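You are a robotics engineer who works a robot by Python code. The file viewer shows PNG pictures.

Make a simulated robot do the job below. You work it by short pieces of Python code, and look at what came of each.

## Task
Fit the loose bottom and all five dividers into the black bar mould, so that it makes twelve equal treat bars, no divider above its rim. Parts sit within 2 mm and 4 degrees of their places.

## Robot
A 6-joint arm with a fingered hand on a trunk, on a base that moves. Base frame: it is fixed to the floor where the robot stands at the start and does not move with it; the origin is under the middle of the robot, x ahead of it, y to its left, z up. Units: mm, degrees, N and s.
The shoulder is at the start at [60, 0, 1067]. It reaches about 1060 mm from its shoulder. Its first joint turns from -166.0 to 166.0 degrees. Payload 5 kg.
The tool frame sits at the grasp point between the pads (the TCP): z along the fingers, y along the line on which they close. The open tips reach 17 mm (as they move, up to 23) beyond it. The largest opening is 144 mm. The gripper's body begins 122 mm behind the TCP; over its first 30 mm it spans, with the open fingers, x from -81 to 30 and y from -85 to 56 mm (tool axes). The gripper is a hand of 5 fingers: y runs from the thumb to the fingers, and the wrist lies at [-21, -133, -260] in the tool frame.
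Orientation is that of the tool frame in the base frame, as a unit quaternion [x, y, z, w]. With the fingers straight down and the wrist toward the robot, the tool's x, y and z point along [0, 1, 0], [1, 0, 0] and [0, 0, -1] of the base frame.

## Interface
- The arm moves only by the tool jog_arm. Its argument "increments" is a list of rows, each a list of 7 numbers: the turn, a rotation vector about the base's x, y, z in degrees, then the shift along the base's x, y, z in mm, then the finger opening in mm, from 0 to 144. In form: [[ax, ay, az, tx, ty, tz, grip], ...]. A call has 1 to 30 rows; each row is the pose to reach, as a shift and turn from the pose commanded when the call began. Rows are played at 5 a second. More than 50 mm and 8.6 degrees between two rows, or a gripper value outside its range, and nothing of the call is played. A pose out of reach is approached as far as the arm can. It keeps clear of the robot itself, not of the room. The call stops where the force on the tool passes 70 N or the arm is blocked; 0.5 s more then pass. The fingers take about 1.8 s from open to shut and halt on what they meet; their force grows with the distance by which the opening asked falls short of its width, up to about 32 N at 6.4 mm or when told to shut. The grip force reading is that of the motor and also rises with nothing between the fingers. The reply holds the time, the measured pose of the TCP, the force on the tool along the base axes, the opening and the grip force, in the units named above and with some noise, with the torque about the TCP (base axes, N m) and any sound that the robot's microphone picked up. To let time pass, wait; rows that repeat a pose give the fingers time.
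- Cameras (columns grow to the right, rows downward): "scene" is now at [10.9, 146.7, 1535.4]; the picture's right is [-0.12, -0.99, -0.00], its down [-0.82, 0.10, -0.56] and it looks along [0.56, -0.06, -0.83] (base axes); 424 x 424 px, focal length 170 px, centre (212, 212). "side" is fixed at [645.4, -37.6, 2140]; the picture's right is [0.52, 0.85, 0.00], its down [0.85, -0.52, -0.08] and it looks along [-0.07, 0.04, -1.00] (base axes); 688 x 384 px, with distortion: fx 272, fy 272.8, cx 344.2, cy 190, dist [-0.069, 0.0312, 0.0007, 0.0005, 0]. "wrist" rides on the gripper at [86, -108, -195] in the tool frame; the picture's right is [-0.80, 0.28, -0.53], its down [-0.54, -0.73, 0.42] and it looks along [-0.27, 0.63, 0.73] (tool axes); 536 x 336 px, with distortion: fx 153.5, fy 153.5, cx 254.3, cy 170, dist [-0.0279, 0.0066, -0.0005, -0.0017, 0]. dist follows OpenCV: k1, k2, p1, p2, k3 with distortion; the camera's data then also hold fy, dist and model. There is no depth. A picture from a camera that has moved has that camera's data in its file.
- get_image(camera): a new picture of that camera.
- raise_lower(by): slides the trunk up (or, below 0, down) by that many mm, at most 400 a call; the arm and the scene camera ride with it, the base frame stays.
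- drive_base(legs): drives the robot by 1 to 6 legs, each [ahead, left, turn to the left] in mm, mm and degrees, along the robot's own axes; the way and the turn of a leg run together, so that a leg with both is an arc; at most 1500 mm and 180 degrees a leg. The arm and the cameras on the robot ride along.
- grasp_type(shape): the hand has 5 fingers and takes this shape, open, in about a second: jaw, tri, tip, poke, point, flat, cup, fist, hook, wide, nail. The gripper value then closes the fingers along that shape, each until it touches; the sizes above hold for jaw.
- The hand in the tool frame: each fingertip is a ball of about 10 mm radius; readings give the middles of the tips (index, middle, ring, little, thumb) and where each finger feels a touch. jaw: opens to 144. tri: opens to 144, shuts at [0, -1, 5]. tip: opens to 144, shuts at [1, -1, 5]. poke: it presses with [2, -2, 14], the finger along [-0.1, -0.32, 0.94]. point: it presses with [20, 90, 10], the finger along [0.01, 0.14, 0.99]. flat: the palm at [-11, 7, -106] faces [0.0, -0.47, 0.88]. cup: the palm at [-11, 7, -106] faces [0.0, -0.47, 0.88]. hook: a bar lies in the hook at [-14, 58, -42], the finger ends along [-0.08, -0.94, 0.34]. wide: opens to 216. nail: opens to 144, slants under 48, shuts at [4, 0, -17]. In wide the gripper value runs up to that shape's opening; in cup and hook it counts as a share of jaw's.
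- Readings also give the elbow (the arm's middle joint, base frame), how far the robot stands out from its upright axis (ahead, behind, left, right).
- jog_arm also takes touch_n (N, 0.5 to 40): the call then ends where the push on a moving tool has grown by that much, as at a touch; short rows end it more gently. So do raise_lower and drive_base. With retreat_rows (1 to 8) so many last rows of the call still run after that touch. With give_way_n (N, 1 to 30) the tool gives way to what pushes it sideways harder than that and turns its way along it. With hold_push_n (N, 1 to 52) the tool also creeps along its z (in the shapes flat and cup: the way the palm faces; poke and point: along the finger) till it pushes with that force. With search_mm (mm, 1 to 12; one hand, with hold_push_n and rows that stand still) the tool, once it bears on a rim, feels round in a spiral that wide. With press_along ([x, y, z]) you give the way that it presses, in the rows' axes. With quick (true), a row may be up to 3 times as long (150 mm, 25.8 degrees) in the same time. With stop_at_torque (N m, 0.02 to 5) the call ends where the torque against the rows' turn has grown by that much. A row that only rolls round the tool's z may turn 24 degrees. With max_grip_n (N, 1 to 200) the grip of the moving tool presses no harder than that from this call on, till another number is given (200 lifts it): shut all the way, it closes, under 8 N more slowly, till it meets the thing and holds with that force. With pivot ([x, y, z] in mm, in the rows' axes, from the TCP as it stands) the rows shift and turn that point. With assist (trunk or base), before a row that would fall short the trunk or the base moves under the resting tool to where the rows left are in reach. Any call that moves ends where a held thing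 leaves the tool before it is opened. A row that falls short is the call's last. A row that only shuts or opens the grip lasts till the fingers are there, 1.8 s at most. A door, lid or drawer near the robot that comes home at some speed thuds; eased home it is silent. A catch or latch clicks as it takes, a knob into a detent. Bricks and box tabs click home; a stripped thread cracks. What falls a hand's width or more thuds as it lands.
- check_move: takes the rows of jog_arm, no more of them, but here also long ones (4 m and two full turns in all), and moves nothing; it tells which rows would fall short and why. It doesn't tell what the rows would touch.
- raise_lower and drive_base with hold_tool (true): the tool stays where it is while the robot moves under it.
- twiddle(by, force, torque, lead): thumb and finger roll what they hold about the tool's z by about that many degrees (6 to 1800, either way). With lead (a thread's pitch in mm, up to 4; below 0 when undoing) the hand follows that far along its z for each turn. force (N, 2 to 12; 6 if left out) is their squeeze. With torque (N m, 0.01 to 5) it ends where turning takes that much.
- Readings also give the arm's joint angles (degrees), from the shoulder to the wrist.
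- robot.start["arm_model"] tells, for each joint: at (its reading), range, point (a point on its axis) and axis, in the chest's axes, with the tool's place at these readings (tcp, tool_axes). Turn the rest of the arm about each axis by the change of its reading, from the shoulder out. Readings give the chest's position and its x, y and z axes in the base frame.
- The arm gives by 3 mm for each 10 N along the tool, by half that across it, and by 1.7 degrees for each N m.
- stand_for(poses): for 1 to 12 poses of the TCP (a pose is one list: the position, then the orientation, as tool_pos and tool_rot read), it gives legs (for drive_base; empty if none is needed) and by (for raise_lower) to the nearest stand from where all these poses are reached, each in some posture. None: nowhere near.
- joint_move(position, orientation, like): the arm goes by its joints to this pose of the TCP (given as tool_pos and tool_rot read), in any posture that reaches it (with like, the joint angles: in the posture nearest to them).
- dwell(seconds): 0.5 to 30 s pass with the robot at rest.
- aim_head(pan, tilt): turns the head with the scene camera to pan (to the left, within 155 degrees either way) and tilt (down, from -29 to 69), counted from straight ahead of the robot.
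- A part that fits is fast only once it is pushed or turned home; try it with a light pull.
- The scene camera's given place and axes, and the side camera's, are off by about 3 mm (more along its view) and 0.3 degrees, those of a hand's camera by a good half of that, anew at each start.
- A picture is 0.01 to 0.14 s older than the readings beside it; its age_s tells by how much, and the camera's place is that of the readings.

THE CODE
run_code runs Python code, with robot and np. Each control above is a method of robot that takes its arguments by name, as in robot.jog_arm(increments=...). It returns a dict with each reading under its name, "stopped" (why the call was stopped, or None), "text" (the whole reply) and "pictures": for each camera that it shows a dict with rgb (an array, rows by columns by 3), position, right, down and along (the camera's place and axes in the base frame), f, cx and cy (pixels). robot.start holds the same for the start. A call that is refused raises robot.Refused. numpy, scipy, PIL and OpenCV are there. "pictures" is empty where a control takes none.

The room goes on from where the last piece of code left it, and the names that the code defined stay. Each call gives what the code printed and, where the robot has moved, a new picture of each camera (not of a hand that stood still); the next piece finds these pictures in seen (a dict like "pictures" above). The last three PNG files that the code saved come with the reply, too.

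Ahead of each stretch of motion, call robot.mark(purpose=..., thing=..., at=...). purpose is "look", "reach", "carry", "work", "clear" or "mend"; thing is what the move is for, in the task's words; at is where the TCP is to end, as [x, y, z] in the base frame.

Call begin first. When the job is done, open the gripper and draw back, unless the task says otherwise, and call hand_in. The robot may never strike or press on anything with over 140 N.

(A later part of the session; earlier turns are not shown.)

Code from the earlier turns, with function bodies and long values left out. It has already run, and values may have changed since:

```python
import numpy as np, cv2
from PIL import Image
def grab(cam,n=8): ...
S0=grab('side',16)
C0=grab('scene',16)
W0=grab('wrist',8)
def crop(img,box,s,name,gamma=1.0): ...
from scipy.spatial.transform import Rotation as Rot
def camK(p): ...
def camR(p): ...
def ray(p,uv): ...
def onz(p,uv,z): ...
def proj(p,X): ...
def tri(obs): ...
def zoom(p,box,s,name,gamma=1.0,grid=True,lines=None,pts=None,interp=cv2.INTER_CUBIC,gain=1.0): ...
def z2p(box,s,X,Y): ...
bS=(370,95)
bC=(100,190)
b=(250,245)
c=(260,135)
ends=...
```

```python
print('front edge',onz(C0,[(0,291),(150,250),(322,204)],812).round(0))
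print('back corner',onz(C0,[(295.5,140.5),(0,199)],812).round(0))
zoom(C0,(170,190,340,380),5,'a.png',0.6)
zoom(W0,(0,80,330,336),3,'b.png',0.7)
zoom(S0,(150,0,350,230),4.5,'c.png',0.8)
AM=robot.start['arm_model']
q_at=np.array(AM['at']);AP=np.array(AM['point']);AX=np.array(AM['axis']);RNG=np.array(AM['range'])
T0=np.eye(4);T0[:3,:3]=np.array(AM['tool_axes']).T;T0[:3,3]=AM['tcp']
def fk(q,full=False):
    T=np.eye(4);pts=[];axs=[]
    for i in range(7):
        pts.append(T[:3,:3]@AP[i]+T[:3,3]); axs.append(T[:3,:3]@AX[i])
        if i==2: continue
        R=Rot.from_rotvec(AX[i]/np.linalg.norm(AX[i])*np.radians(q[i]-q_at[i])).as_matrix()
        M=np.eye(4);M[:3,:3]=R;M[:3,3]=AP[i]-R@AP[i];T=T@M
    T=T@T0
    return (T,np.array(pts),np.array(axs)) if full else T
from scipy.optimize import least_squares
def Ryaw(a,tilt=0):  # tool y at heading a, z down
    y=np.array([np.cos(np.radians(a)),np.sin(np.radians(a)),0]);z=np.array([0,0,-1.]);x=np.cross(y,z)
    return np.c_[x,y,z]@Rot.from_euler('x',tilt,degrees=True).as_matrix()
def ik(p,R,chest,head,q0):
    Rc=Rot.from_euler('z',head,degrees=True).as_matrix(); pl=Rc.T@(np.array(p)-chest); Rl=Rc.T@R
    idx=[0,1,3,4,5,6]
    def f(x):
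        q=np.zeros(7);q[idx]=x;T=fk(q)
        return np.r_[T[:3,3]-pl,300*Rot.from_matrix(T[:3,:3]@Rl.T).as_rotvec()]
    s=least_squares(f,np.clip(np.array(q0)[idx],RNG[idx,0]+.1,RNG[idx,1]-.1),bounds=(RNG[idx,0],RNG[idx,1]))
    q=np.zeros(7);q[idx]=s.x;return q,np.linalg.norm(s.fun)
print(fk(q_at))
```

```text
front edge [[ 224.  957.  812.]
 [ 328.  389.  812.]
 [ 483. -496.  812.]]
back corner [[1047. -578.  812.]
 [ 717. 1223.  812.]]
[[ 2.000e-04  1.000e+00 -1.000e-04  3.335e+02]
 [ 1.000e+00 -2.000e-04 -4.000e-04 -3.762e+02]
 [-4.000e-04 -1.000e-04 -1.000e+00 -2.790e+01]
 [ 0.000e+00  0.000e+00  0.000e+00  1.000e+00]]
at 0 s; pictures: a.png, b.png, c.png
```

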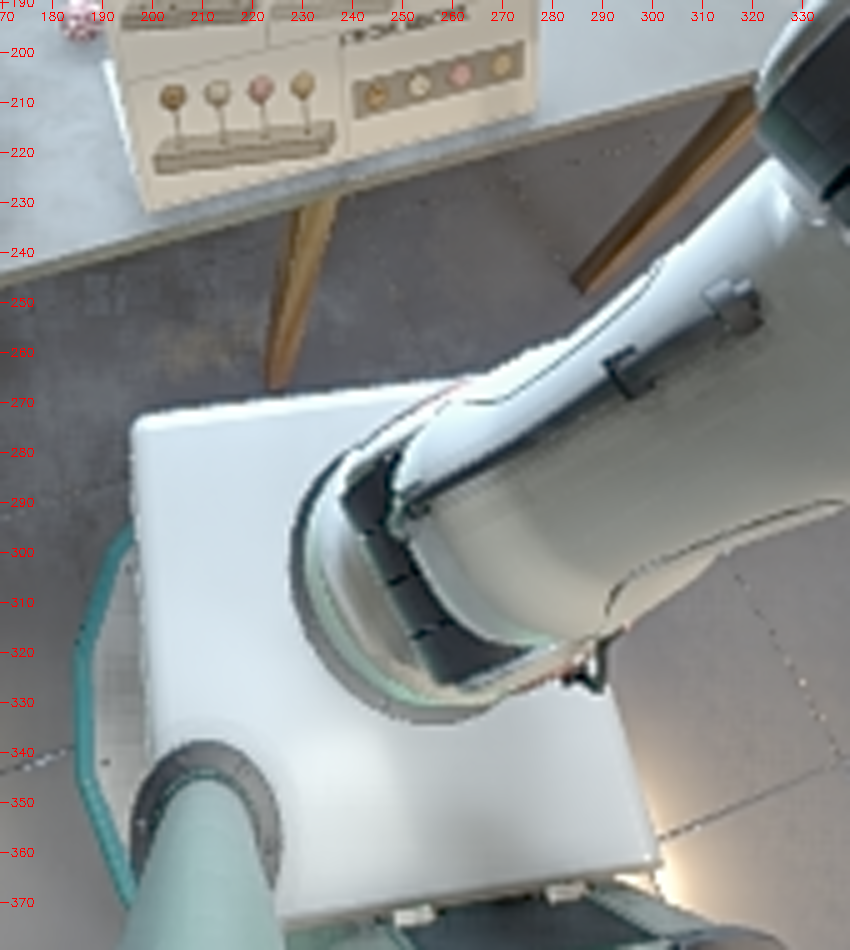

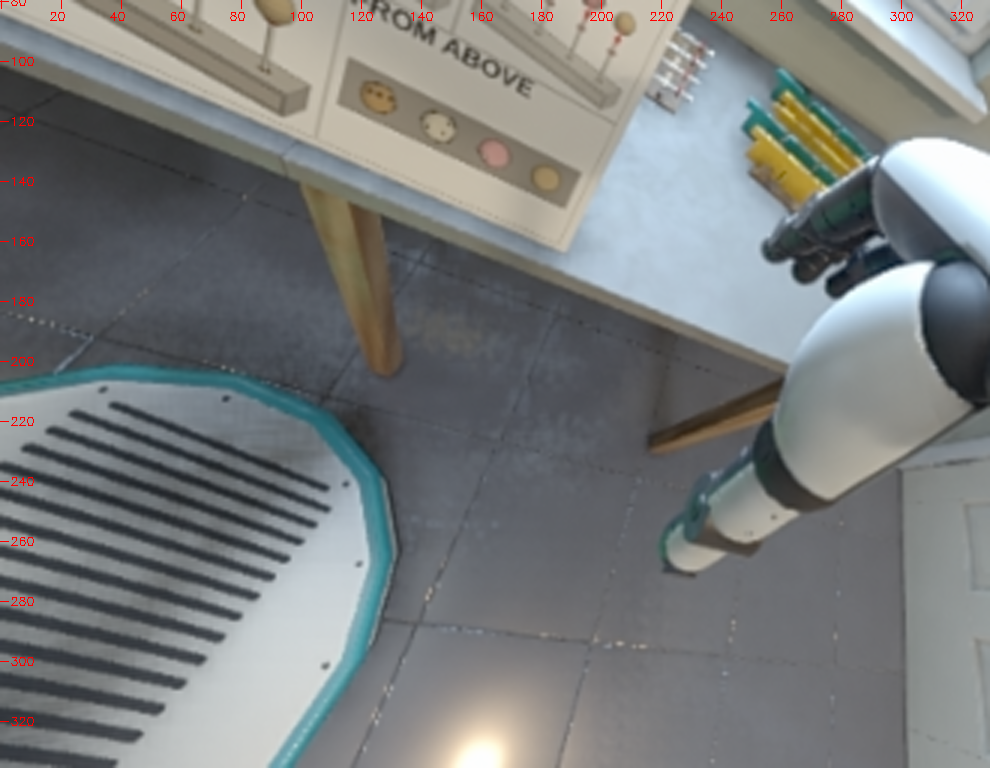

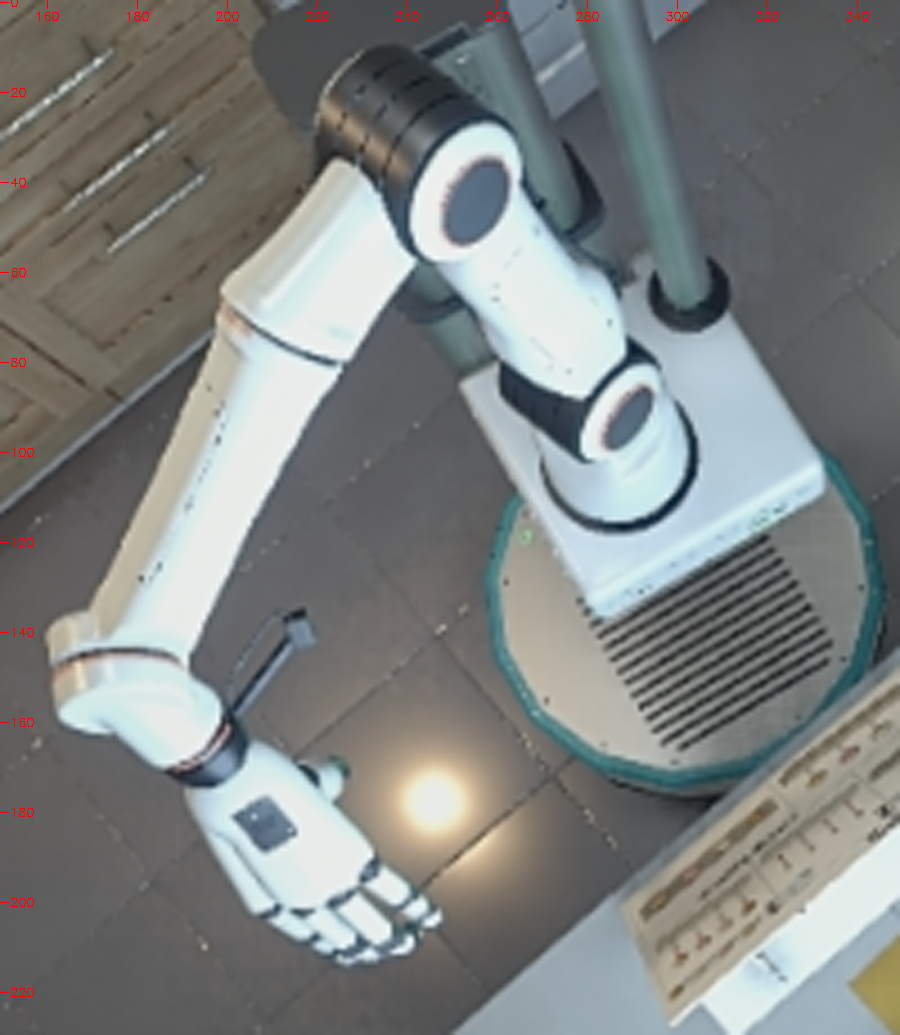

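```python
print('leg foot',onz(W0,[(127,204),(217,229)],0).round(0),onz(C0,[(285.5,247)],0).round(0))
print('leg top',tri([(W0,(108,143)),(C0,(232.5,230.5))]))
print('platform',tri([(S0,(332,108)),(C0,(197,273))]))
poses={'plateL_A':((695,168,875),101.8),'plateR_B':((744,-61,875),-78.2),
'mouldL_A':((473,557,875),91),'mouldR_B':((477,323,875),-89),
'g1':((761,-447,855),-7),'g2':((877,-464,855),-7),'y1':((725,-443,855),-7),'y3':((838,-459,855),-7),
'g2up':((860,-464,1000),-7),
'mg1':((445,440,852),1),'mg2':((505,440,852),1),
'myA_r':((475,381,852),91),'myA_l':((475,499,852),91),'myB_r':((475,381,852),-89),'myB_l':((475,499,852),-89)}
def test(ch,head,names=None):
    print('stand',ch,head)
    for k,(p,a) in poses.items():
        if names and k not in names: continue
        best=[]
        for q5,q6,q7 in [(21,71,-109),(-21,-71,109),(90,70,-100),(-60,70,-100),(-60,70,0),(60,-70,0),(120,-70,100),(-120,-70,0),(0,100,-30),(100,100,100)]:
            q0=np.array([-np.degrees(np.arctan2(p[1]-ch[1],p[0]-ch[0]))+head,30,0,70,q5,q6,q7])
            q,e=ik(p,Ryaw(a),np.array(ch,float),head,q0)
            if e<1 and not any(np.abs(q-b).max()<3 for b in best): best.append(q)
        print(' ',k,[b.round(0).astype(int).tolist() for b in best])
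test((60,-90,1066),0)
```

```text
leg foot [[ 443.  -20.    0.]
 [ 558. -630.    0.]] [[ 563. -625.    0.]]
leg top (array([442.5, -17.2, 697.6]), [array([-0.42,  0.64]), array([-0.09, -0.4 ])])
platform (array([188.2, 177.6, 864.7]), [array([ 1.27, -0.52]), array([1.73, 0.14])])
stand (60, -90, 1066) 0
  plateL_A [[-12, 41, 0, 79, 19, 78, -131], [-12, 41, 0, 79, -117, -78, 93]]
  plateR_B [[-15, 35, 0, 89, 160, -77, -44], [-15, 35, 0, 89, -63, 77, 93]]
  mouldL_A [[-54, 41, 0, 79, 28, 41, -75], [-54, 41, 0, 79, -130, -41, 126]]
  mouldR_B [[-59, 41, 0, 78, -56, 113, 115], [-59, 41, 0, 78, -162, -113, 9]]
  g1 [[36, 40, 0, 83, 29, 33, -66], [36, 40, 0, 83, -134, -33, 130]]
  g2 [[31, 60, 0, 48, 11, 46, -50], [31, 60, 0, 48, -145, -46, 154]]
  y1 [[37, 36, 0, 91, 35, 31, -73], [37, 36, 0, 91, -129, -31, 123]]
  y3 [[33, 52, 0, 62, 17, 40, -55], [33, 52, 0, 62, -142, -40, 146]]
  g2up [[32, 52, 0, 43, 2, 62, -49], [32, 52, 0, 43, -145, -62, 164]]
  mg1 [[-69, 29, 0, 102, 143, -53, -62], [-69, 29, 0, 102, -65, 53, 90]]
  mg2 [[-63, 33, 0, 97, 143, -51, -68], [-63, 33, 0, 97, -64, 51, 85]]
  myA_r [[-42, 25, 0, 109, 47, 38, -105], [-42, 25, 0, 109, -113, -38, 95]]
  myA_l [[-50, 36, 0, 91, 38, 38, -87], [-50, 36, 0, 91, -123, -38, 113]]
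  myB_r [[-61, 52, 0, 64, -58, 120, 112], [-61, 52, 0, 64, -157, -120, 14]]
  myB_l []
at 0 s; pictures: none, as the robot has not moved
```

```python
test((0,0,1066),0)
test((0,0,1150),0,['g2','g2up','y3','plateL_A','mouldL_A','myA_l'])
test((70,-30,1100),0)
```

```text
stand (0, 0, 1066) 0
  plateL_A [[-3, 49, 0, 65, 11, 90, -138], [-3, 49, 0, 65, -115, -90, 95]]
  plateR_B [[-6, 42, 0, 78, 159, -74, -55], [-6, 42, 0, 78, -63, 74, 84]]
  mouldL_A [[-44, 37, 0, 86, 33, 45, -90], [-44, 37, 0, 86, -124, -45, 114]]
  mouldR_B [[-49, 36, 0, 88, -56, 104, 114]]
  g1 [[39, 59, 0, 50, 16, 49, -61], [39, 59, 0, 50, -139, -49, 145]]
  g2 []
  y1 [[40, 53, 0, 62, 21, 44, -66], [40, 53, 0, 62, -136, -44, 137]]
  y3 []
  g2up []
  mg1 [[-59, 22, 0, 113, -68, 43, 91], [-59, 22, 0, 113, 134, -43, -66]]
  mg2 [[-53, 27, 0, 106, -66, 41, 85], [-53, 27, 0, 106, 135, -41, -74]]
  myA_r [[-29, 25, 0, 110, 43, 47, -116], [-29, 25, 0, 110, -113, -47, 89]]
  myA_l [[-40, 33, 0, 96, 40, 43, -100], [-40, 33, 0, 96, -118, -43, 102]]
  myB_r [[-53, 44, 0, 77, -57, 108, 113]]
  myB_l [[-58, 65, 0, 40, -70, 135, 97], [-58, 65, 0, 40, -150, -135, 17]]
stand (0, 0, 1150) 0
  plateL_A [[-3, 56, 0, 66, 16, 83, -140], [-3, 56, 0, 66, -117, -83, 88]]
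  mouldL_A [[-44, 44, 0, 87, 43, 39, -99], [-44, 44, 0, 87, -117, -39, 101]]
  g2 []
  y3 []
  g2up []
  myA_l [[-40, 42, 0, 96, 51, 38, -111], [-40, 42, 0, 96, -109, -38, 88]]
stand (70, -30, 1100) 0
  plateL_A [[-7, 41, 0, 85, 20, 77, -138], [-7, 41, 0, 85, -117, -77, 85]]
  plateR_B [[-9, 35, 0, 95, 153, -68, -46], [-9, 35, 0, 95, -64, 68, 97]]
  mouldL_A [[-51, 36, 0, 93, 40, 35, -88], [-51, 36, 0, 93, -121, -35, 110]]
  mouldR_B [[-56, 36, 0, 93, -51, 100, 123]]
  g1 [[40, 48, 0, 76, 31, 36, -73], [40, 48, 0, 76, -130, -36, 125]]
  g2 [[36, 71, 0, 34, 11, 52, -55], [36, 71, 0, 34, -142, -52, 152]]
  y1 [[42, 43, 0, 84, 37, 34, -80], [42, 43, 0, 84, -126, -34, 118]]
  y3 [[37, 60, 0, 53, 18, 44, -61], [37, 60, 0, 53, -139, -44, 142]]
  g2up [[36, 61, 0, 31, 3, 66, -54], [36, 61, 0, 31, -141, -66, 162]]
  mg1 [[-68, 26, 0, 114, -71, 47, 102], [-68, 26, 0, 114, 133, -47, -54]]
  mg2 [[-61, 29, 0, 109, -70, 44, 96], [-61, 29, 0, 109, 132, -44, -61]]
  myA_r [[-37, 23, 0, 118, 56, 37, -119], [-37, 23, 0, 118, -105, -37, 80]]
  myA_l [[-47, 33, 0, 103, 50, 34, -102], [-47, 33, 0, 103, -113, -34, 96]]
  myB_r [[-59, 45, 0, 81, -51, 105, 122]]
  myB_l [[-64, 65, 0, 45, -63, 130, 107], [-64, 65, 0, 45, -149, -130, 21]]
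at 0 s; pictures: none, as the robot has not moved
```

```python
robot.mark(purpose="reach",thing="loose bottom",at=[695,168,880])
r=robot.drive_base(legs=[[60,-90,0]]); print(r['text'])
r=robot.grasp_type(shape='tri'); print(r['text'])
```

```text
clock: 1.5
tool_pos: [395.2, -470.0, 1037.5]
tool_rot: [0.706, 0.708, 0.001, -0.001]
ft_force: [-0.1, -0.2, 1.2]
torque: [0.03, -0.03, -0.01]
finger_gap: 143.5
gripper_force: 0.0
shape: jaw
fingertips: [[9.1, 81.1, 5.2], [-15.5, 82.4, 6.1], [-39.2, 83.5, -0.2], [-61.1, 80.0, -25.1], [0.3, -82.6, 3.2]]
joint angles: [70.6, -1.6, 0.0, 114.4, 21.0, 71.1, -108.9]
elbow: [129.6, -120.1, 1421.9]
trunk travel left (down, up): [-476.0, 114.0]
robot x, y, heading: [59.8, -92.3, 0.2]
stands out: [441.0, 319.0, 319.0, 467.0]
chest position: [59.5, -94.7, 1065.7]
chest axes: [[1.0, 0.0032, -0.0001], [-0.0032, 1.0, 0.0006], [0.0001, -0.0006, 1.0]]
head pan, tilt: [-6.6, 55.8]
clock: 2.4
tool_pos: [395.1, -470.0, 1037.8]
tool_rot: [0.707, 0.707, 0.0, 0.0]
ft_force: [-0.4, -0.3, -0.5]
torque: [-0.01, 0.0, -0.04]
finger_gap: 143.6
gripper_force: 0.1
shape: tri
fingertips: [[12.8, 81.3, 5.2], [-13.2, 81.5, 6.4], [-37.0, -10.8, -75.3], [-52.2, -13.0, -79.6], [0.3, -82.6, 3.2]]
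joint angles: [70.6, -1.7, 0.0, 114.5, 21.1, 71.0, -108.8]
elbow: [127.6, -124.3, 1423.6]
trunk travel left (down, up): [-476.0, 114.0]
robot x, y, heading: [59.9, -92.4, 0.2]
stands out: [441.0, 319.0, 319.0, 466.0]
chest position: [59.4, -94.7, 1065.7]
chest axes: [[1.0, 0.0031, 0.0], [-0.0031, 1.0, 0.0005], [0.0, -0.0005, 1.0]]
head pan, tilt: [-6.6, 55.8]
at 2 s; pictures: scene, wrist, side
```

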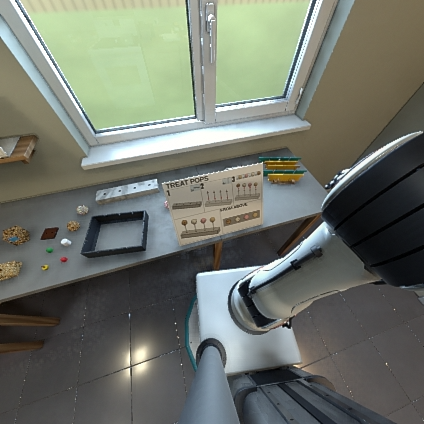

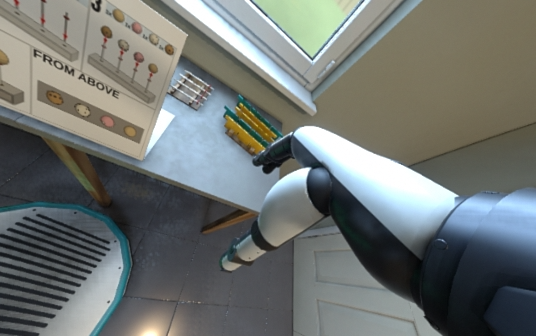

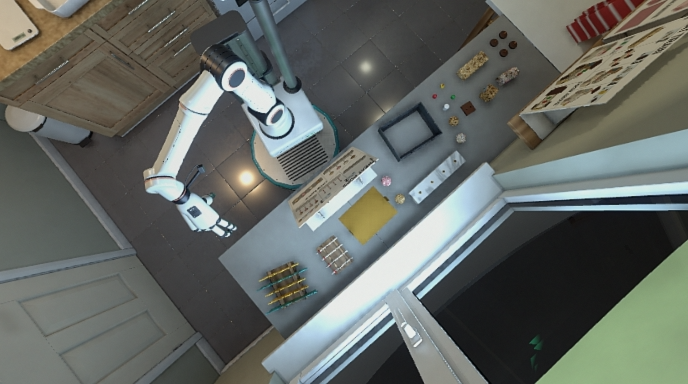

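```python
C1=grab('scene',12); W1=grab('wrist',16); S1=grab('side',8)
from scipy.interpolate import PchipInterpolator
ST={}
def upd(r,cmd=None):
    ST['r']=r; ST['p']=np.array(r['tool_pos'],float); ST['R']=Rot.from_quat(r['tool_rot']).as_matrix()
    if cmd is None: ST['cp'],ST['cR']=ST['p'].copy(),ST['R'].copy()
    else: ST['cp'],ST['cR']=cmd
upd(r); ST['g']=144
def plan(wps,vmax=42,wmax=7.0,ease=True,minrows=1):
    # wps: list of (pos,R or None,grip or None)
    Ps=[ST['cp']];Rs=[ST['cR']];Gs=[ST['g']]
    for p,R,g in wps:
        Ps.append(np.array(p,float));Rs.append(Rs[-1] if R is None else R);Gs.append(Gs[-1] if g is None else g)
    V=np.array([Rot.from_matrix(R@Rs[0].T).as_rotvec(degrees=True) for R in Rs])
    Y=np.c_[V,np.array(Ps)-Ps[0],Gs]
    seg=[max(np.linalg.norm(Y[i+1,3:6]-Y[i,3:6])/vmax,np.linalg.norm(Y[i+1,:3]-Y[i,:3])/wmax,1e-3) for i in range(len(Y)-1)]
    t=np.r_[0,np.cumsum(seg)]; f=PchipInterpolator(t,Y)
    tt=np.linspace(0,t[-1],600);D=f(tt)
    c=np.r_[0,np.cumsum(np.maximum(np.maximum(np.linalg.norm(np.diff(D[:,3:6],axis=0),axis=1)/vmax,np.linalg.norm(np.diff(D[:,:3],axis=0),axis=1)/wmax),1e-9))]
    n=max(minrows,int(np.ceil(c[-1])))
    while True:
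        w=np.ones(n)
        if ease and n>=3: w[0]=.5;w[-1]=.35
        if ease and n>=6: w[1]=.85;w[-2]=.7
        if c[-1]/w.sum()<=1.0001: break
        n+=1
    s=np.cumsum(w)/w.sum()*c[-1]
    return f(np.interp(s,c,tt))
def short(r):
    R=Rot.from_quat(r['tool_rot']).as_matrix()
    print('t',r['clock'],'stop:',r['stopped'],'| pos',r['tool_pos'],'yaw %.2f'%np.degrees(np.arctan2(R[1,1],R[0,1])),'z',R[:,2].round(4),'| F',r['ft_force'],'T',r['torque'],'| gap',r['finger_gap'],'gf',r['gripper_force'])
def play(rows,verbose=False,**kw):
    rows=np.array(rows,float); r=None
    cp,cR=ST['cp'].copy(),ST['cR'].copy()
    assert len(rows)<=30,len(rows)
    r=robot.jog_arm(increments=rows.round(3).tolist(),**kw)
    ST['g']=rows[-1,6]
    if r['stopped'] or 'hold_push_n' in kw or 'give_way_n' in kw: upd(r)
    else: upd(r,(cp+rows[-1,3:6],Rot.from_rotvec(rows[-1,:3],degrees=True).as_matrix()@cR))
    if verbose: print(r['text'])
    else: short(r)
    return r
def simq(rows):
    ch=np.array(ST['r']['chest position']);q=np.array(ST['r']['joint angles'],float);hd=np.degrees(np.arctan2(ST['r']['chest axes'][0][1],ST['r']['chest axes'][0][0]))
    out=[]
    for w in rows:
        R=Rot.from_rotvec(w[:3],degrees=True).as_matrix()@ST['cR'];p=ST['cp']+w[3:6]
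        q,e=ik(p,R,ch,hd,q); out.append((p.round(0).tolist(),q.round(0).tolist(),round(e,1)))
    return out
rows=plan([((560,-380,1125),Ryaw(22),110),((690,-130,1145),Ryaw(62),70),((700,100,1100),Ryaw(95),50),((695,168,1010),Ryaw(101.8),50)])
print(len(rows)); 
for o in simq(rows): print(o)
print(robot.check_move(increments=rows.round(2).tolist())['text'])
zoom(W1,(205,80,300,180),10,'a.png',0.8)
zoom(C1,(250,145,320,195),14,'b.png',0.8)
```

```text
22
([412.0, -465.0, 1048.0], [68.0, -1.0, 0.0, 113.0, 20.0, 72.0, -107.0], np.float64(0.0))
([441.0, -455.0, 1066.0], [64.0, -1.0, 0.0, 109.0, 19.0, 74.0, -105.0], np.float64(0.0))
([474.0, -440.0, 1086.0], [60.0, 1.0, 0.0, 105.0, 17.0, 76.0, -104.0], np.float64(0.0))
([507.0, -421.0, 1104.0], [55.0, 2.0, 0.0, 101.0, 15.0, 79.0, -103.0], np.float64(0.0))
([539.0, -399.0, 1118.0], [51.0, 4.0, 0.0, 97.0, 14.0, 81.0, -103.0], np.float64(0.0))
([569.0, -371.0, 1127.0], [46.0, 6.0, 0.0, 93.0, 13.0, 84.0, -104.0], np.float64(0.0))
([596.0, -340.0, 1132.0], [42.0, 8.0, 0.0, 91.0, 12.0, 86.0, -105.0], np.float64(0.0))
([620.0, -306.0, 1136.0], [37.0, 9.0, 0.0, 88.0, 11.0, 88.0, -106.0], np.float64(0.0))
([641.0, -271.0, 1139.0], [33.0, 11.0, 0.0, 85.0, 10.0, 89.0, -107.0], np.float64(0.0))
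([660.0, -234.0, 1142.0], [29.0, 13.0, 0.0, 83.0, 10.0, 91.0, -108.0], np.float64(0.0))
([676.0, -195.0, 1144.0], [24.0, 14.0, 0.0, 80.0, 9.0, 93.0, -110.0], np.float64(0.0))
([686.0, -155.0, 1145.0], [20.0, 16.0, 0.0, 78.0, 8.0, 95.0, -112.0], np.float64(0.0))
([691.0, -114.0, 1145.0], [16.0, 17.0, 0.0, 76.0, 7.0, 97.0, -114.0], np.float64(0.0))
([694.0, -73.0, 1142.0], [12.0, 19.0, 0.0, 75.0, 7.0, 99.0, -116.0], np.float64(0.0))
([696.0, -31.0, 1136.0], [7.0, 20.0, 0.0, 73.0, 6.0, 101.0, -119.0], np.float64(0.0))
([698.0, 9.0, 1128.0], [3.0, 23.0, 0.0, 71.0, 5.0, 102.0, -121.0], np.float64(0.0))
([699.0, 50.0, 1118.0], [-1.0, 25.0, 0.0, 69.0, 5.0, 103.0, -123.0], np.float64(0.0))
([700.0, 89.0, 1105.0], [-5.0, 28.0, 0.0, 67.0, 5.0, 103.0, -124.0], np.float64(0.0))
([699.0, 123.0, 1082.0], [-8.0, 30.0, 0.0, 66.0, 6.0, 102.0, -125.0], np.float64(0.0))
([698.0, 148.0, 1049.0], [-10.0, 32.0, 0.0, 68.0, 8.0, 98.0, -126.0], np.float64(0.0))
([696.0, 162.0, 1023.0], [-11.0, 34.0, 0.0, 70.0, 9.0, 95.0, -126.0], np.float64(0.0))
([695.0, 168.0, 1010.0], [-12.0, 34.0, 0.0, 70.0, 10.0, 93.0, -127.0], np.float64(0.0))
every row is in reach
fingertips at the last pose, as now bent (base frame): [[665.0, 245.0, 1005.0], [690.0, 251.0, 1004.0], [733.0, 165.0, 1085.0], [748.0, 166.0, 1090.0], [712.0, 87.0, 1007.0]]
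at 2 s; pictures: scene, wrist, side, a.png, b.png
```

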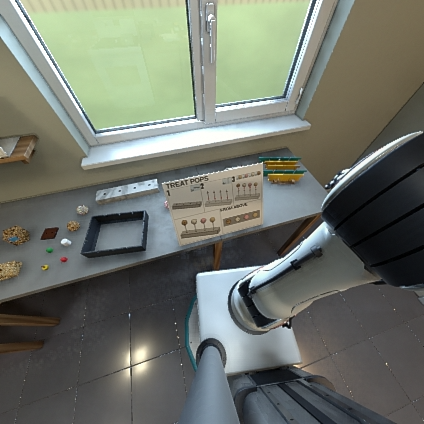

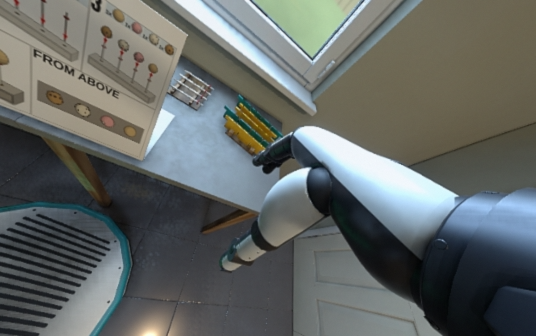

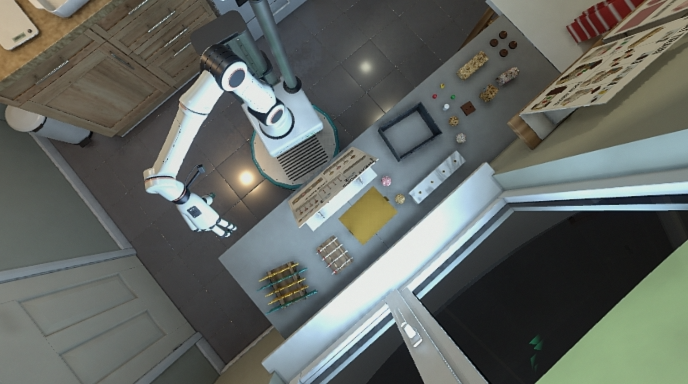

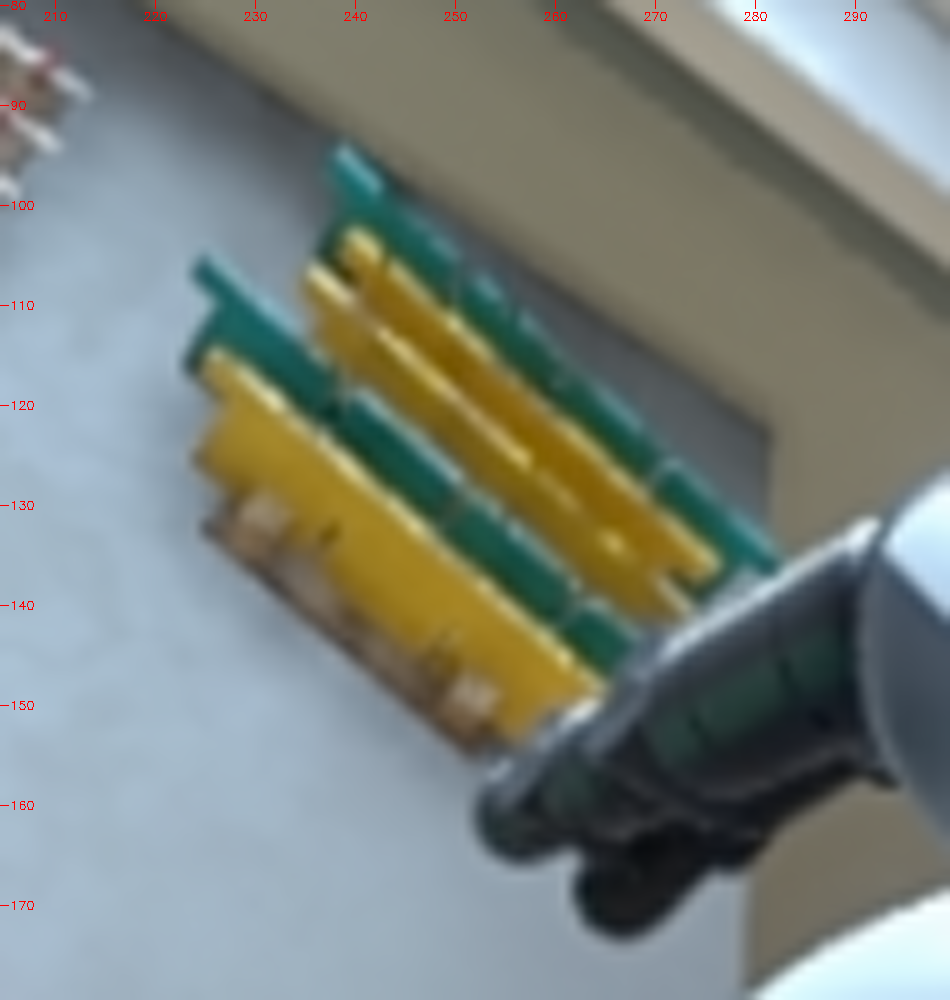

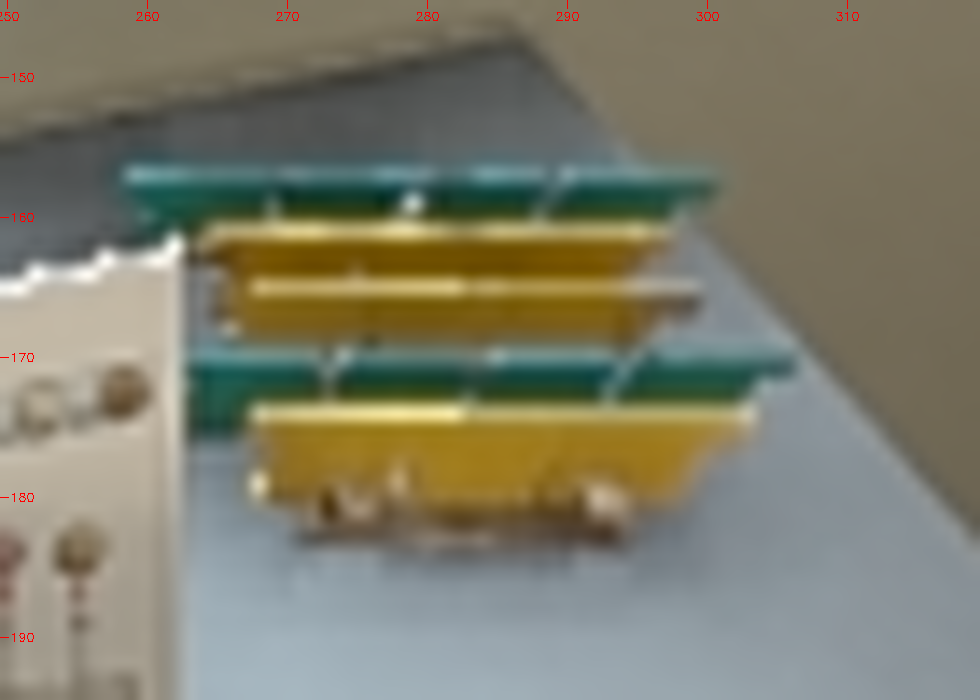

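```python
robot.mark(purpose="reach",thing="loose bottom",at=[695,168,880])
r=play(rows,verbose=True)
W2=grab('wrist',16); C2=grab('scene',6); S2=grab('side',6)
zoom(W2,(100,60,380,336),4,'a.png',0.8)
```

```text
clock: 7.3
tool_pos: [697.6, 167.3, 1010.5]
tool_rot: [-0.104, 0.995, -0.002, -0.001]
ft_force: [-0.3, 0.0, 0.9]
torque: [-0.02, -0.02, 0.03]
finger_gap: 48.2
gripper_force: 0.1
shape: tri
fingertips: [[12.4, 36.2, 5.7], [-11.8, 34.5, 5.3], [-34.8, -10.2, -79.6], [-51.5, -11.5, -87.7], [0.3, -35.2, 4.0]]
joint angles: [-12.0, 34.4, 0.0, 70.1, 9.8, 93.7, -126.6]
elbow: [345.3, -45.5, 1335.4]
joints allow a turn about the tool's z of: [70.0, -30.0]
trunk travel left (down, up): [-476.0, 114.0]
robot x, y, heading: [59.9, -92.4, 0.2]
stands out: [751.0, 319.0, 350.0, 319.0]
chest position: [61.7, -94.1, 1066.3]
chest axes: [[1.0, 0.0032, -0.0013], [-0.0032, 1.0, -0.0009], [0.0013, 0.0009, 1.0]]
head pan, tilt: [-6.6, 55.8]
at 7 s; pictures: scene, wrist, side, a.png
```

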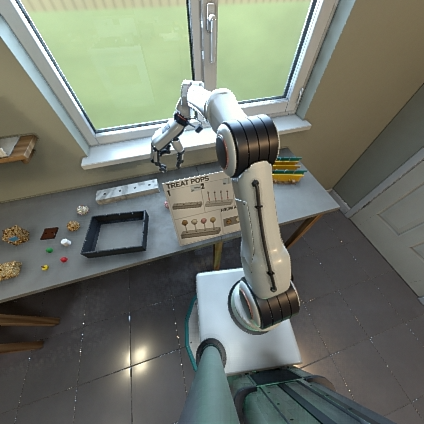

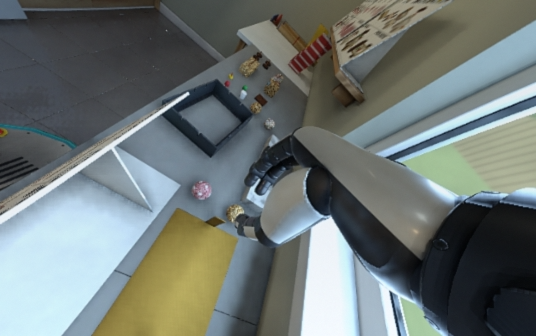

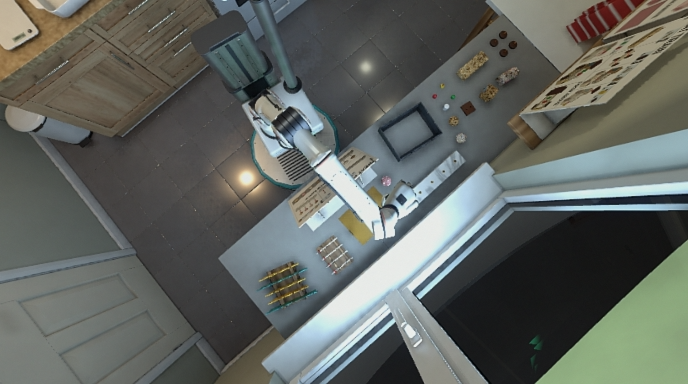

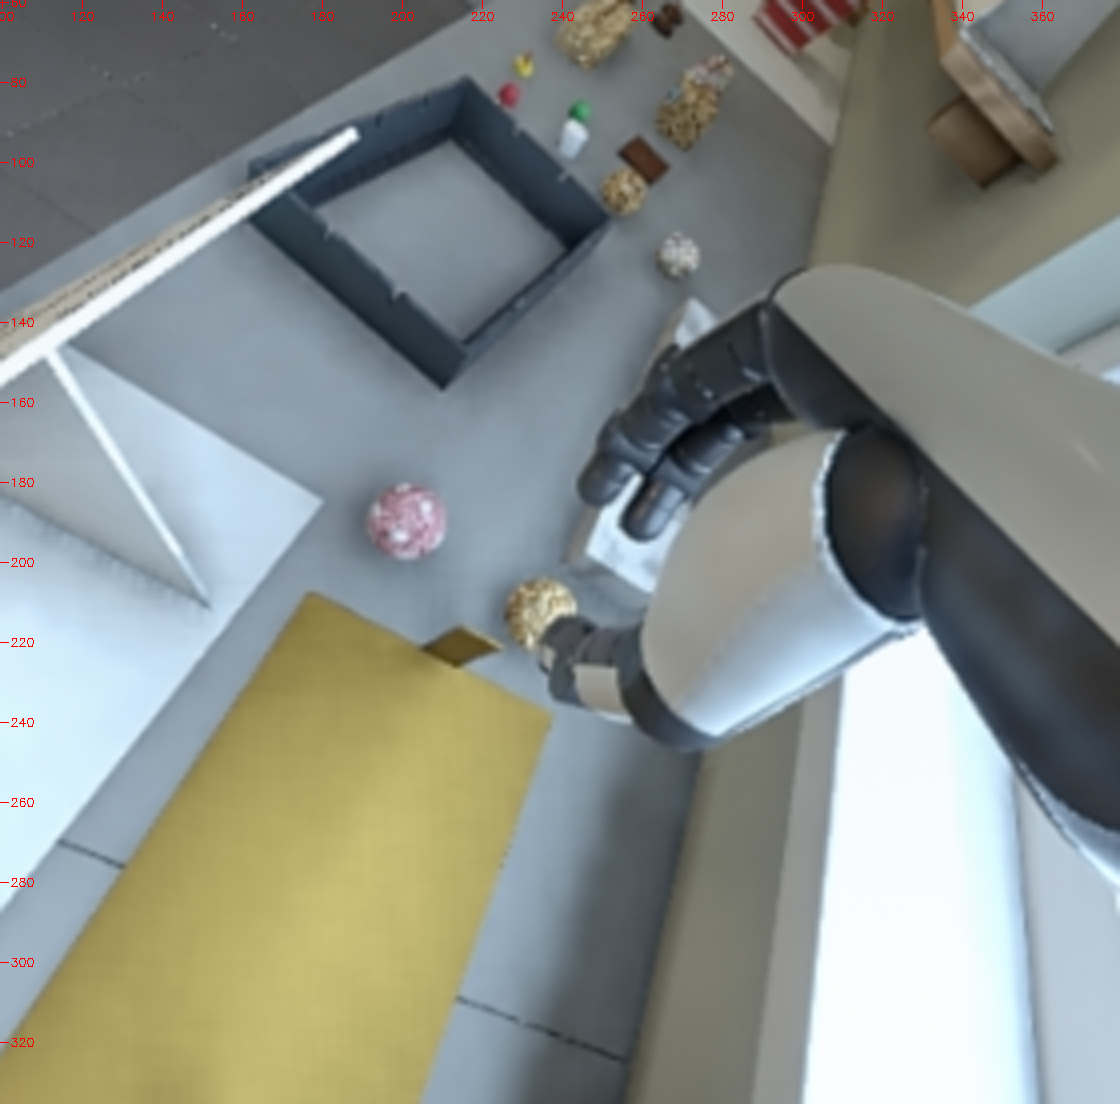

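```python
zoom(W2,(170,195,245,250),14,'a.png',0.8)
zoom(W2,(155,70,260,165),10,'b.png',0.6)
zoom(C2,(74,200,156,265),13,'c.png',0.6)
print({k:v for k,v in W2.items() if k not in('rgb','f32')})
```

```text
{'position': array([ 635. ,   45.3, 1205.3]), 'right': array([0.7226, 0.4429, 0.5307]), 'down': array([ 0.6788, -0.6002, -0.4233]), 'along': array([ 0.1311,  0.6661, -0.7343]), 'f': 153.5, 'cx': 254.3, 'cy': 170.0, 'fy': 153.5, 'dist': array([-0.0279,  0.0066, -0.0005, -0.0017,  0.    ]), 'model': 'radial', 'age_s': 0.093, 'sd': np.float32(3.3421922)}
at 7 s; pictures: a.png, b.png, c.png
```

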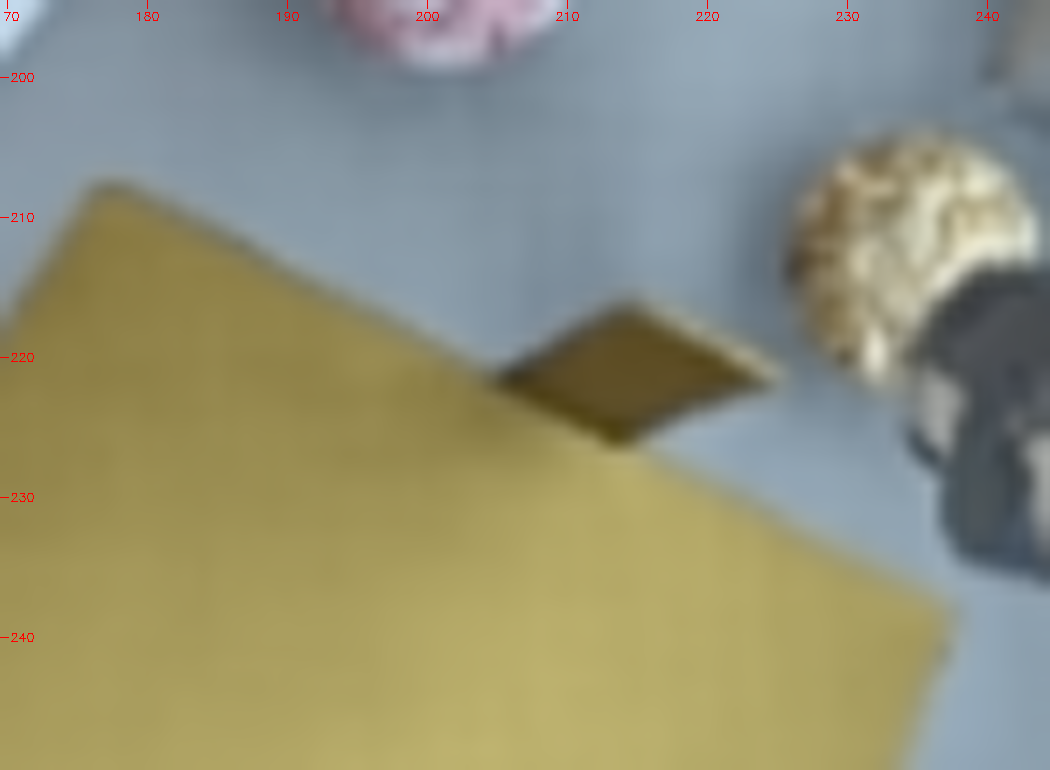

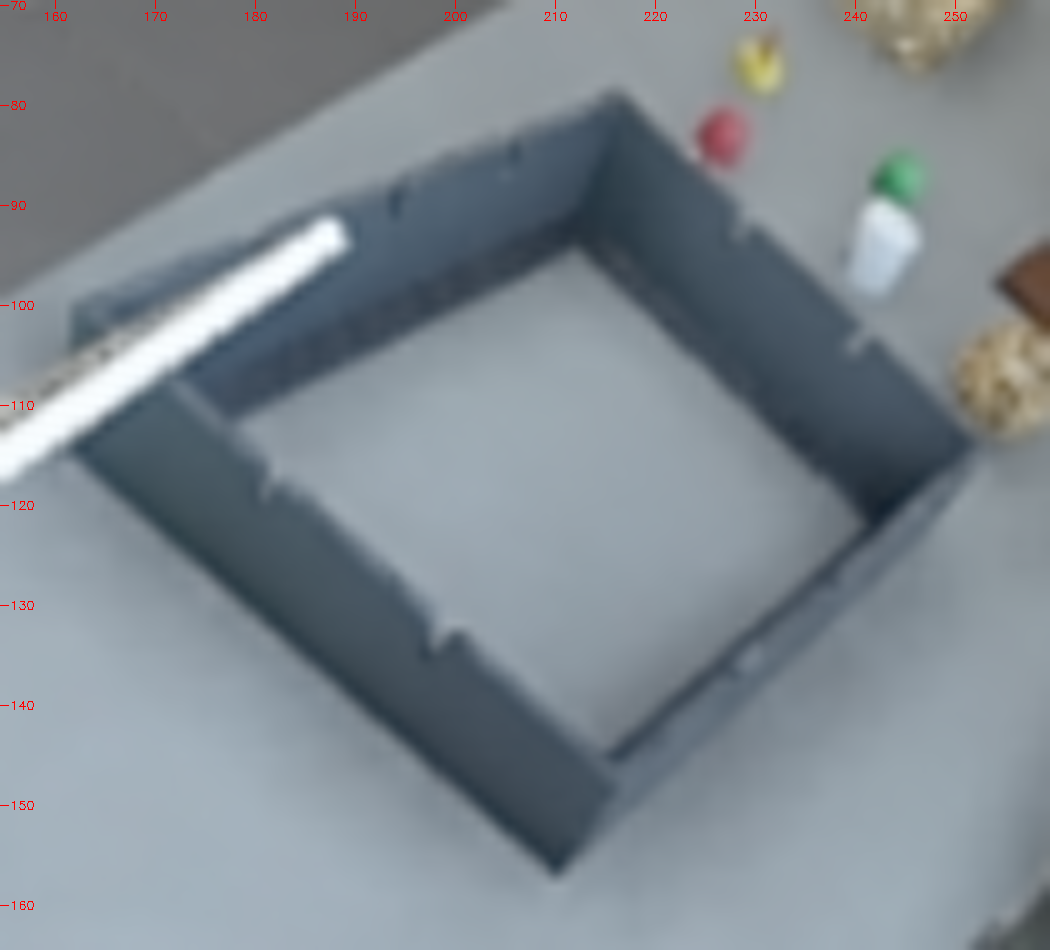

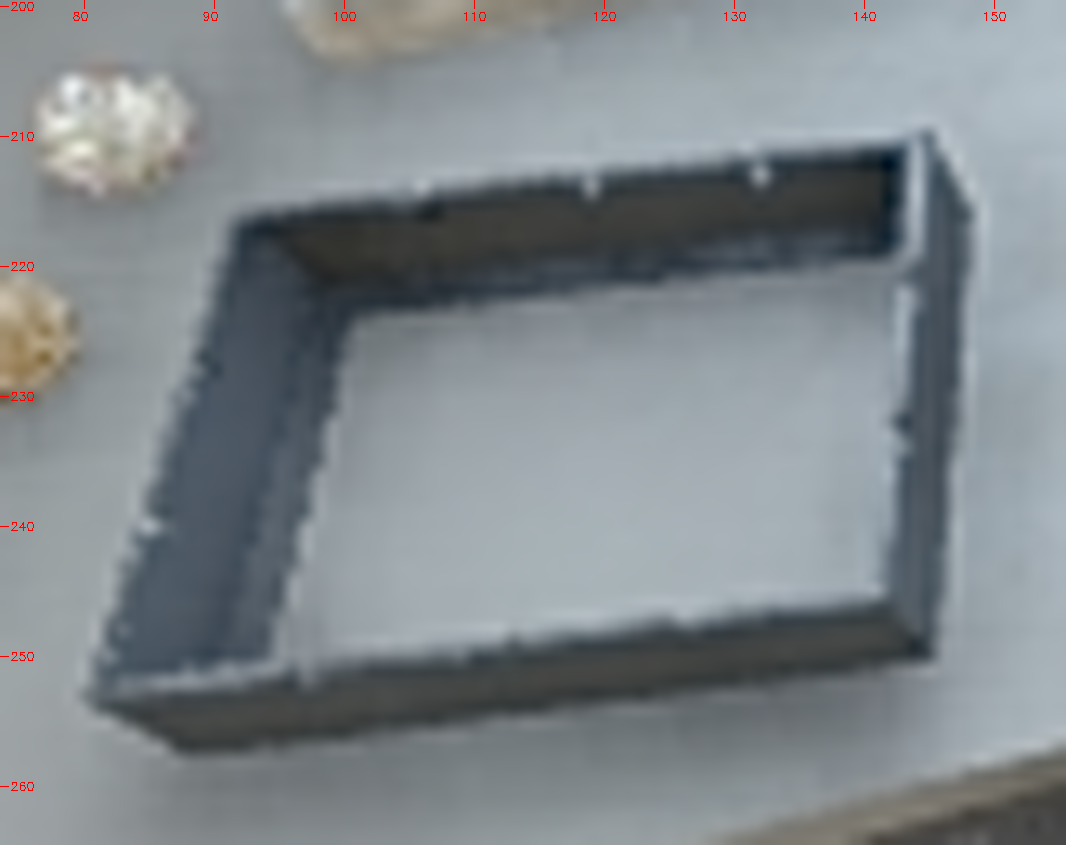

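```python
from scipy.ndimage import map_coordinates, gaussian_filter1d
for p,c in [(S0,'side'),(S1,'side'),(S2,'side'),(C0,'scene'),(C1,'scene'),(C2,'scene'),(W0,'wrist'),(W1,'wrist'),(W2,'wrist')]: p['cam']=c
_grab=grab
def grab(cam,n=8):
    ims=[];ps=[]
    for i in range(n):
        r=robot.get_image(camera=cam); p=r['pictures'][cam]; ims.append(p['rgb'].astype(np.float32)); ps.append(p)
    q=dict(p); q['f32']=np.mean(ims,0); q['rgb']=np.clip(q['f32'],0,255).astype(np.uint8); q['cam']=cam
    for k in ('position','right','down','along'): q[k]=np.mean([a[k] for a in ps],0)
    q['psd']=np.std([a['position'] for a in ps],0); q['tp']=ST['p'].copy(); q['tR']=ST['R'].copy()
    return q
W2['tp']=ST['p'].copy();W2['tR']=ST['R'].copy()
PAR={};SIG={};PRI={}
def addp(n,v,s): PAR[n]=float(v);PRI[n]=float(v);SIG[n]=float(s)
for c,(st,sr) in {'side':(3,.3),'scene':(3,.3),'wrist':(1.7,.17)}.items():
    for i in range(3): addp(f'{c}_t{i}',0,st*(1.5 if i==2 else 1)); addp(f'{c}_r{i}',0,sr)
addp('pp',-0.3,0.3)
def cc(p,P=None):
    P=P or PAR; c=p['cam']; R=camR(p); U,_,Vt=np.linalg.svd(R); R=U@Vt
    q=dict(p); q['position']=np.array(p['position'])+R.T@np.array([P[f'{c}_t{i}'] for i in range(3)])
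    if 'id' in p and p['id']+'_dx' in P: q['position']=q['position']+np.array([P[p['id']+'_d'+a] for a in 'xyz'])
    R=Rot.from_rotvec([P[f'{c}_r{i}'] for i in range(3)],degrees=True).as_matrix()@R
    q['right'],q['down'],q['along']=R
    o=-0.5 if c=='scene' else P['pp']; q['cx']=p['cx']+o;q['cy']=p['cy']+o
    return q
def frame(x,y,z,yaw):
    a=np.radians(yaw); R=np.array([[np.cos(a),-np.sin(a),0],[np.sin(a),np.cos(a),0],[0,0,1]])
    return lambda L: np.array(L,float)@R.T+np.array([x,y,z])
for n,v,s in [('z0',812,10),('mx',476,20),('my',440,20),('myaw',1,5),('mB',94,10),('mA',123,10),('mt',4,1.5),('mH',50,10),('lw',10,5),('lh',3,2),
              ('px',717,20),('py',52,20),('pyaw',11.8,5),('pB',87,5),('pA',116.5,5),('pt',3,1),('tw',15,5),('tH',65,15),('tt',2.5,1)]: addp(n,v,s)
MF=lambda P: frame(P['mx'],P['my'],P['z0'],P['myaw'])
PF=lambda P: frame(P['px'],P['py'],P['z0'],P['pyaw'])
PTS=[]  # (pic, fn(P)->xyz, uv, sigma)
def mpt(sx,sy,kind):
    def f(P):
        d={'top':(0,P['mH']),'foot':(0,0),'in':(P['mt'],P['mH']),'hole':(P['mt']+P['lw'],0),'holetop':(P['mt']+P['lw'],P['lh'])}[kind]
        return MF(P)([sx*(P['mB']-d[0]),sy*(P['mA']-d[0]),d[1]])
    return f
ppt=lambda sx,sy:(lambda P:PF(P)([sx*P['pB'],sy*P['pA'],P['pt']]))
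tpt=lambda sx,top,inner,sy=1:(lambda P:PF(P)([sx*P['tw'],sy*(P['pA']-inner*P['tt']),P['tH'] if top else P['pt']]))
b=(170,195)
for f,q in [(ppt(-1,1),(100,174)),(ppt(1,1),(965,608)),(tpt(-1,0,1),(490,383)),(tpt(1,0,1),(620,452)),(tpt(-1,1,0),(632,289)),(tpt(1,1,1),(780,383))]: PTS.append((W2,f,z2p(b,14,*q),.4))
b=(155,70)
for f,q in [(mpt(-1,1,'top'),(618,85)),(mpt(1,1,'top'),(984,447)),(mpt(1,-1,'foot'),(557,880)),(mpt(-1,-1,'top'),(70,300)),(mpt(-1,1,'hole'),(574,246))]: PTS.append((W2,f,z2p(b,10,*q),.5))
b=(74,200)
for f,q in [(mpt(-1,1,'top'),(82,700)),(mpt(1,1,'top'),(232,217)),(mpt(1,-1,'top'),(930,130)),(mpt(1,-1,'foot'),(977,213)),(mpt(-1,-1,'foot'),(937,660)),(mpt(-1,1,'foot'),(183,760)),(mpt(1,1,'hole'),(353,316))]: PTS.append((C2,f,z2p(b,13,*q),.5))
b=(370,95)
for f,q in [(mpt(-1,1,'top'),(660,90)),(mpt(1,1,'top'),(941,492)),(mpt(1,-1,'foot'),(372,874)),(mpt(-1,-1,'foot'),(101,468)),(mpt(-1,1,'hole'),(606,198))]: PTS.append((S0,f,z2p(b,13,*q),.5))
b=(330,175)
for f,q in [(ppt(-1,1),(562,140)),(ppt(1,1),(884,480)),(ppt(1,-1),(428,918)),(ppt(-1,-1),(104,569))]: PTS.append((S0,f,z2p(b,13,*q),.4))
EDG={}  # key -> (pic, fn(P)->(A,B), s-values, uv measured, sigma)
def resid(P,keys=None,usepts=True):
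    out=[];cache={}
    def C(p):
        if id(p) not in cache: cache[id(p)]=cc(p,P)
        return cache[id(p)]
    if usepts:
        for p,f,uv,s in PTS: out.append((proj(C(p),f(P))[0]-uv)/s)
    for k,(p,f,sv,uv,s) in EDG.items():
        if keys is not None and k not in keys: continue
        out.append(eres(C(p),f(P),sv,uv)/s)
    return np.concatenate(out)
def eres(q,AB,sv,uv):
    A,B=np.array(AB); X=A+np.outer(sv,B-A); u=proj(q,X); t=proj(q,X+(B-A)*1e-3)-u; t/=np.linalg.norm(t,axis=1)[:,None]
    return (u-uv)[:,0]*-t[:,1]+(u-uv)[:,1]*t[:,0]
def solve(names=None,keys=None,usepts=True,show=True):
    names=names or list(PAR)
    def f(x):
        P=dict(PAR);P.update(zip(names,x))
        return np.r_[resid(P,keys,usepts),[(P[n]-PRI[n])/SIG[n] for n in names]]
    s=least_squares(f,[PAR[n] for n in names],loss='soft_l1',f_scale=1.5,diff_step=None,x_scale=[SIG[n] for n in names])
    PAR.update(zip(names,map(float,s.x))); sd=np.sqrt(np.diag(np.linalg.inv(s.jac.T@s.jac)))
    if show: print('rms',np.sqrt(np.mean(s.fun**2)).round(2),' '.join(f'{n}={v:.2f}±{e:.2f}' for n,v,e in zip(names,s.x,sd)))
    return s
s=solve()
```

```text
rms 0.34 side_t0=0.02±2.78 side_r0=0.00±0.14 side_t1=0.19±2.78 side_r1=-0.02±0.15 side_t2=-0.01±4.14 side_r2=0.16±0.21 scene_t0=0.13±2.63 scene_r0=-0.16±0.23 scene_t1=-0.28±2.71 scene_r1=0.00±0.20 scene_t2=0.67±3.88 scene_r2=0.09±0.24 wrist_t0=-0.05±1.59 wrist_r0=0.05±0.16 wrist_t1=-0.25±1.63 wrist_r1=-0.05±0.16 wrist_t2=-0.17±2.30 wrist_r2=-0.04±0.15 pp=-0.36±0.29 z0=808.44±4.07 mx=477.42±2.48 my=439.68±3.42 myaw=1.81±0.27 mB=93.23±0.79 mA=123.05±0.94 mt=4.19±1.45 mH=54.06±1.91 lw=12.14±2.05 lh=3.00±2.00 px=720.86±2.37 py=53.51±2.38 pyaw=12.08±0.34 pB=87.51±0.85 pA=118.10±1.06 pt=2.94±0.99 tw=13.49±0.49 tH=75.03±2.21 tt=2.26±0.61
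at 7 s; pictures: none, as the robot has not moved
```

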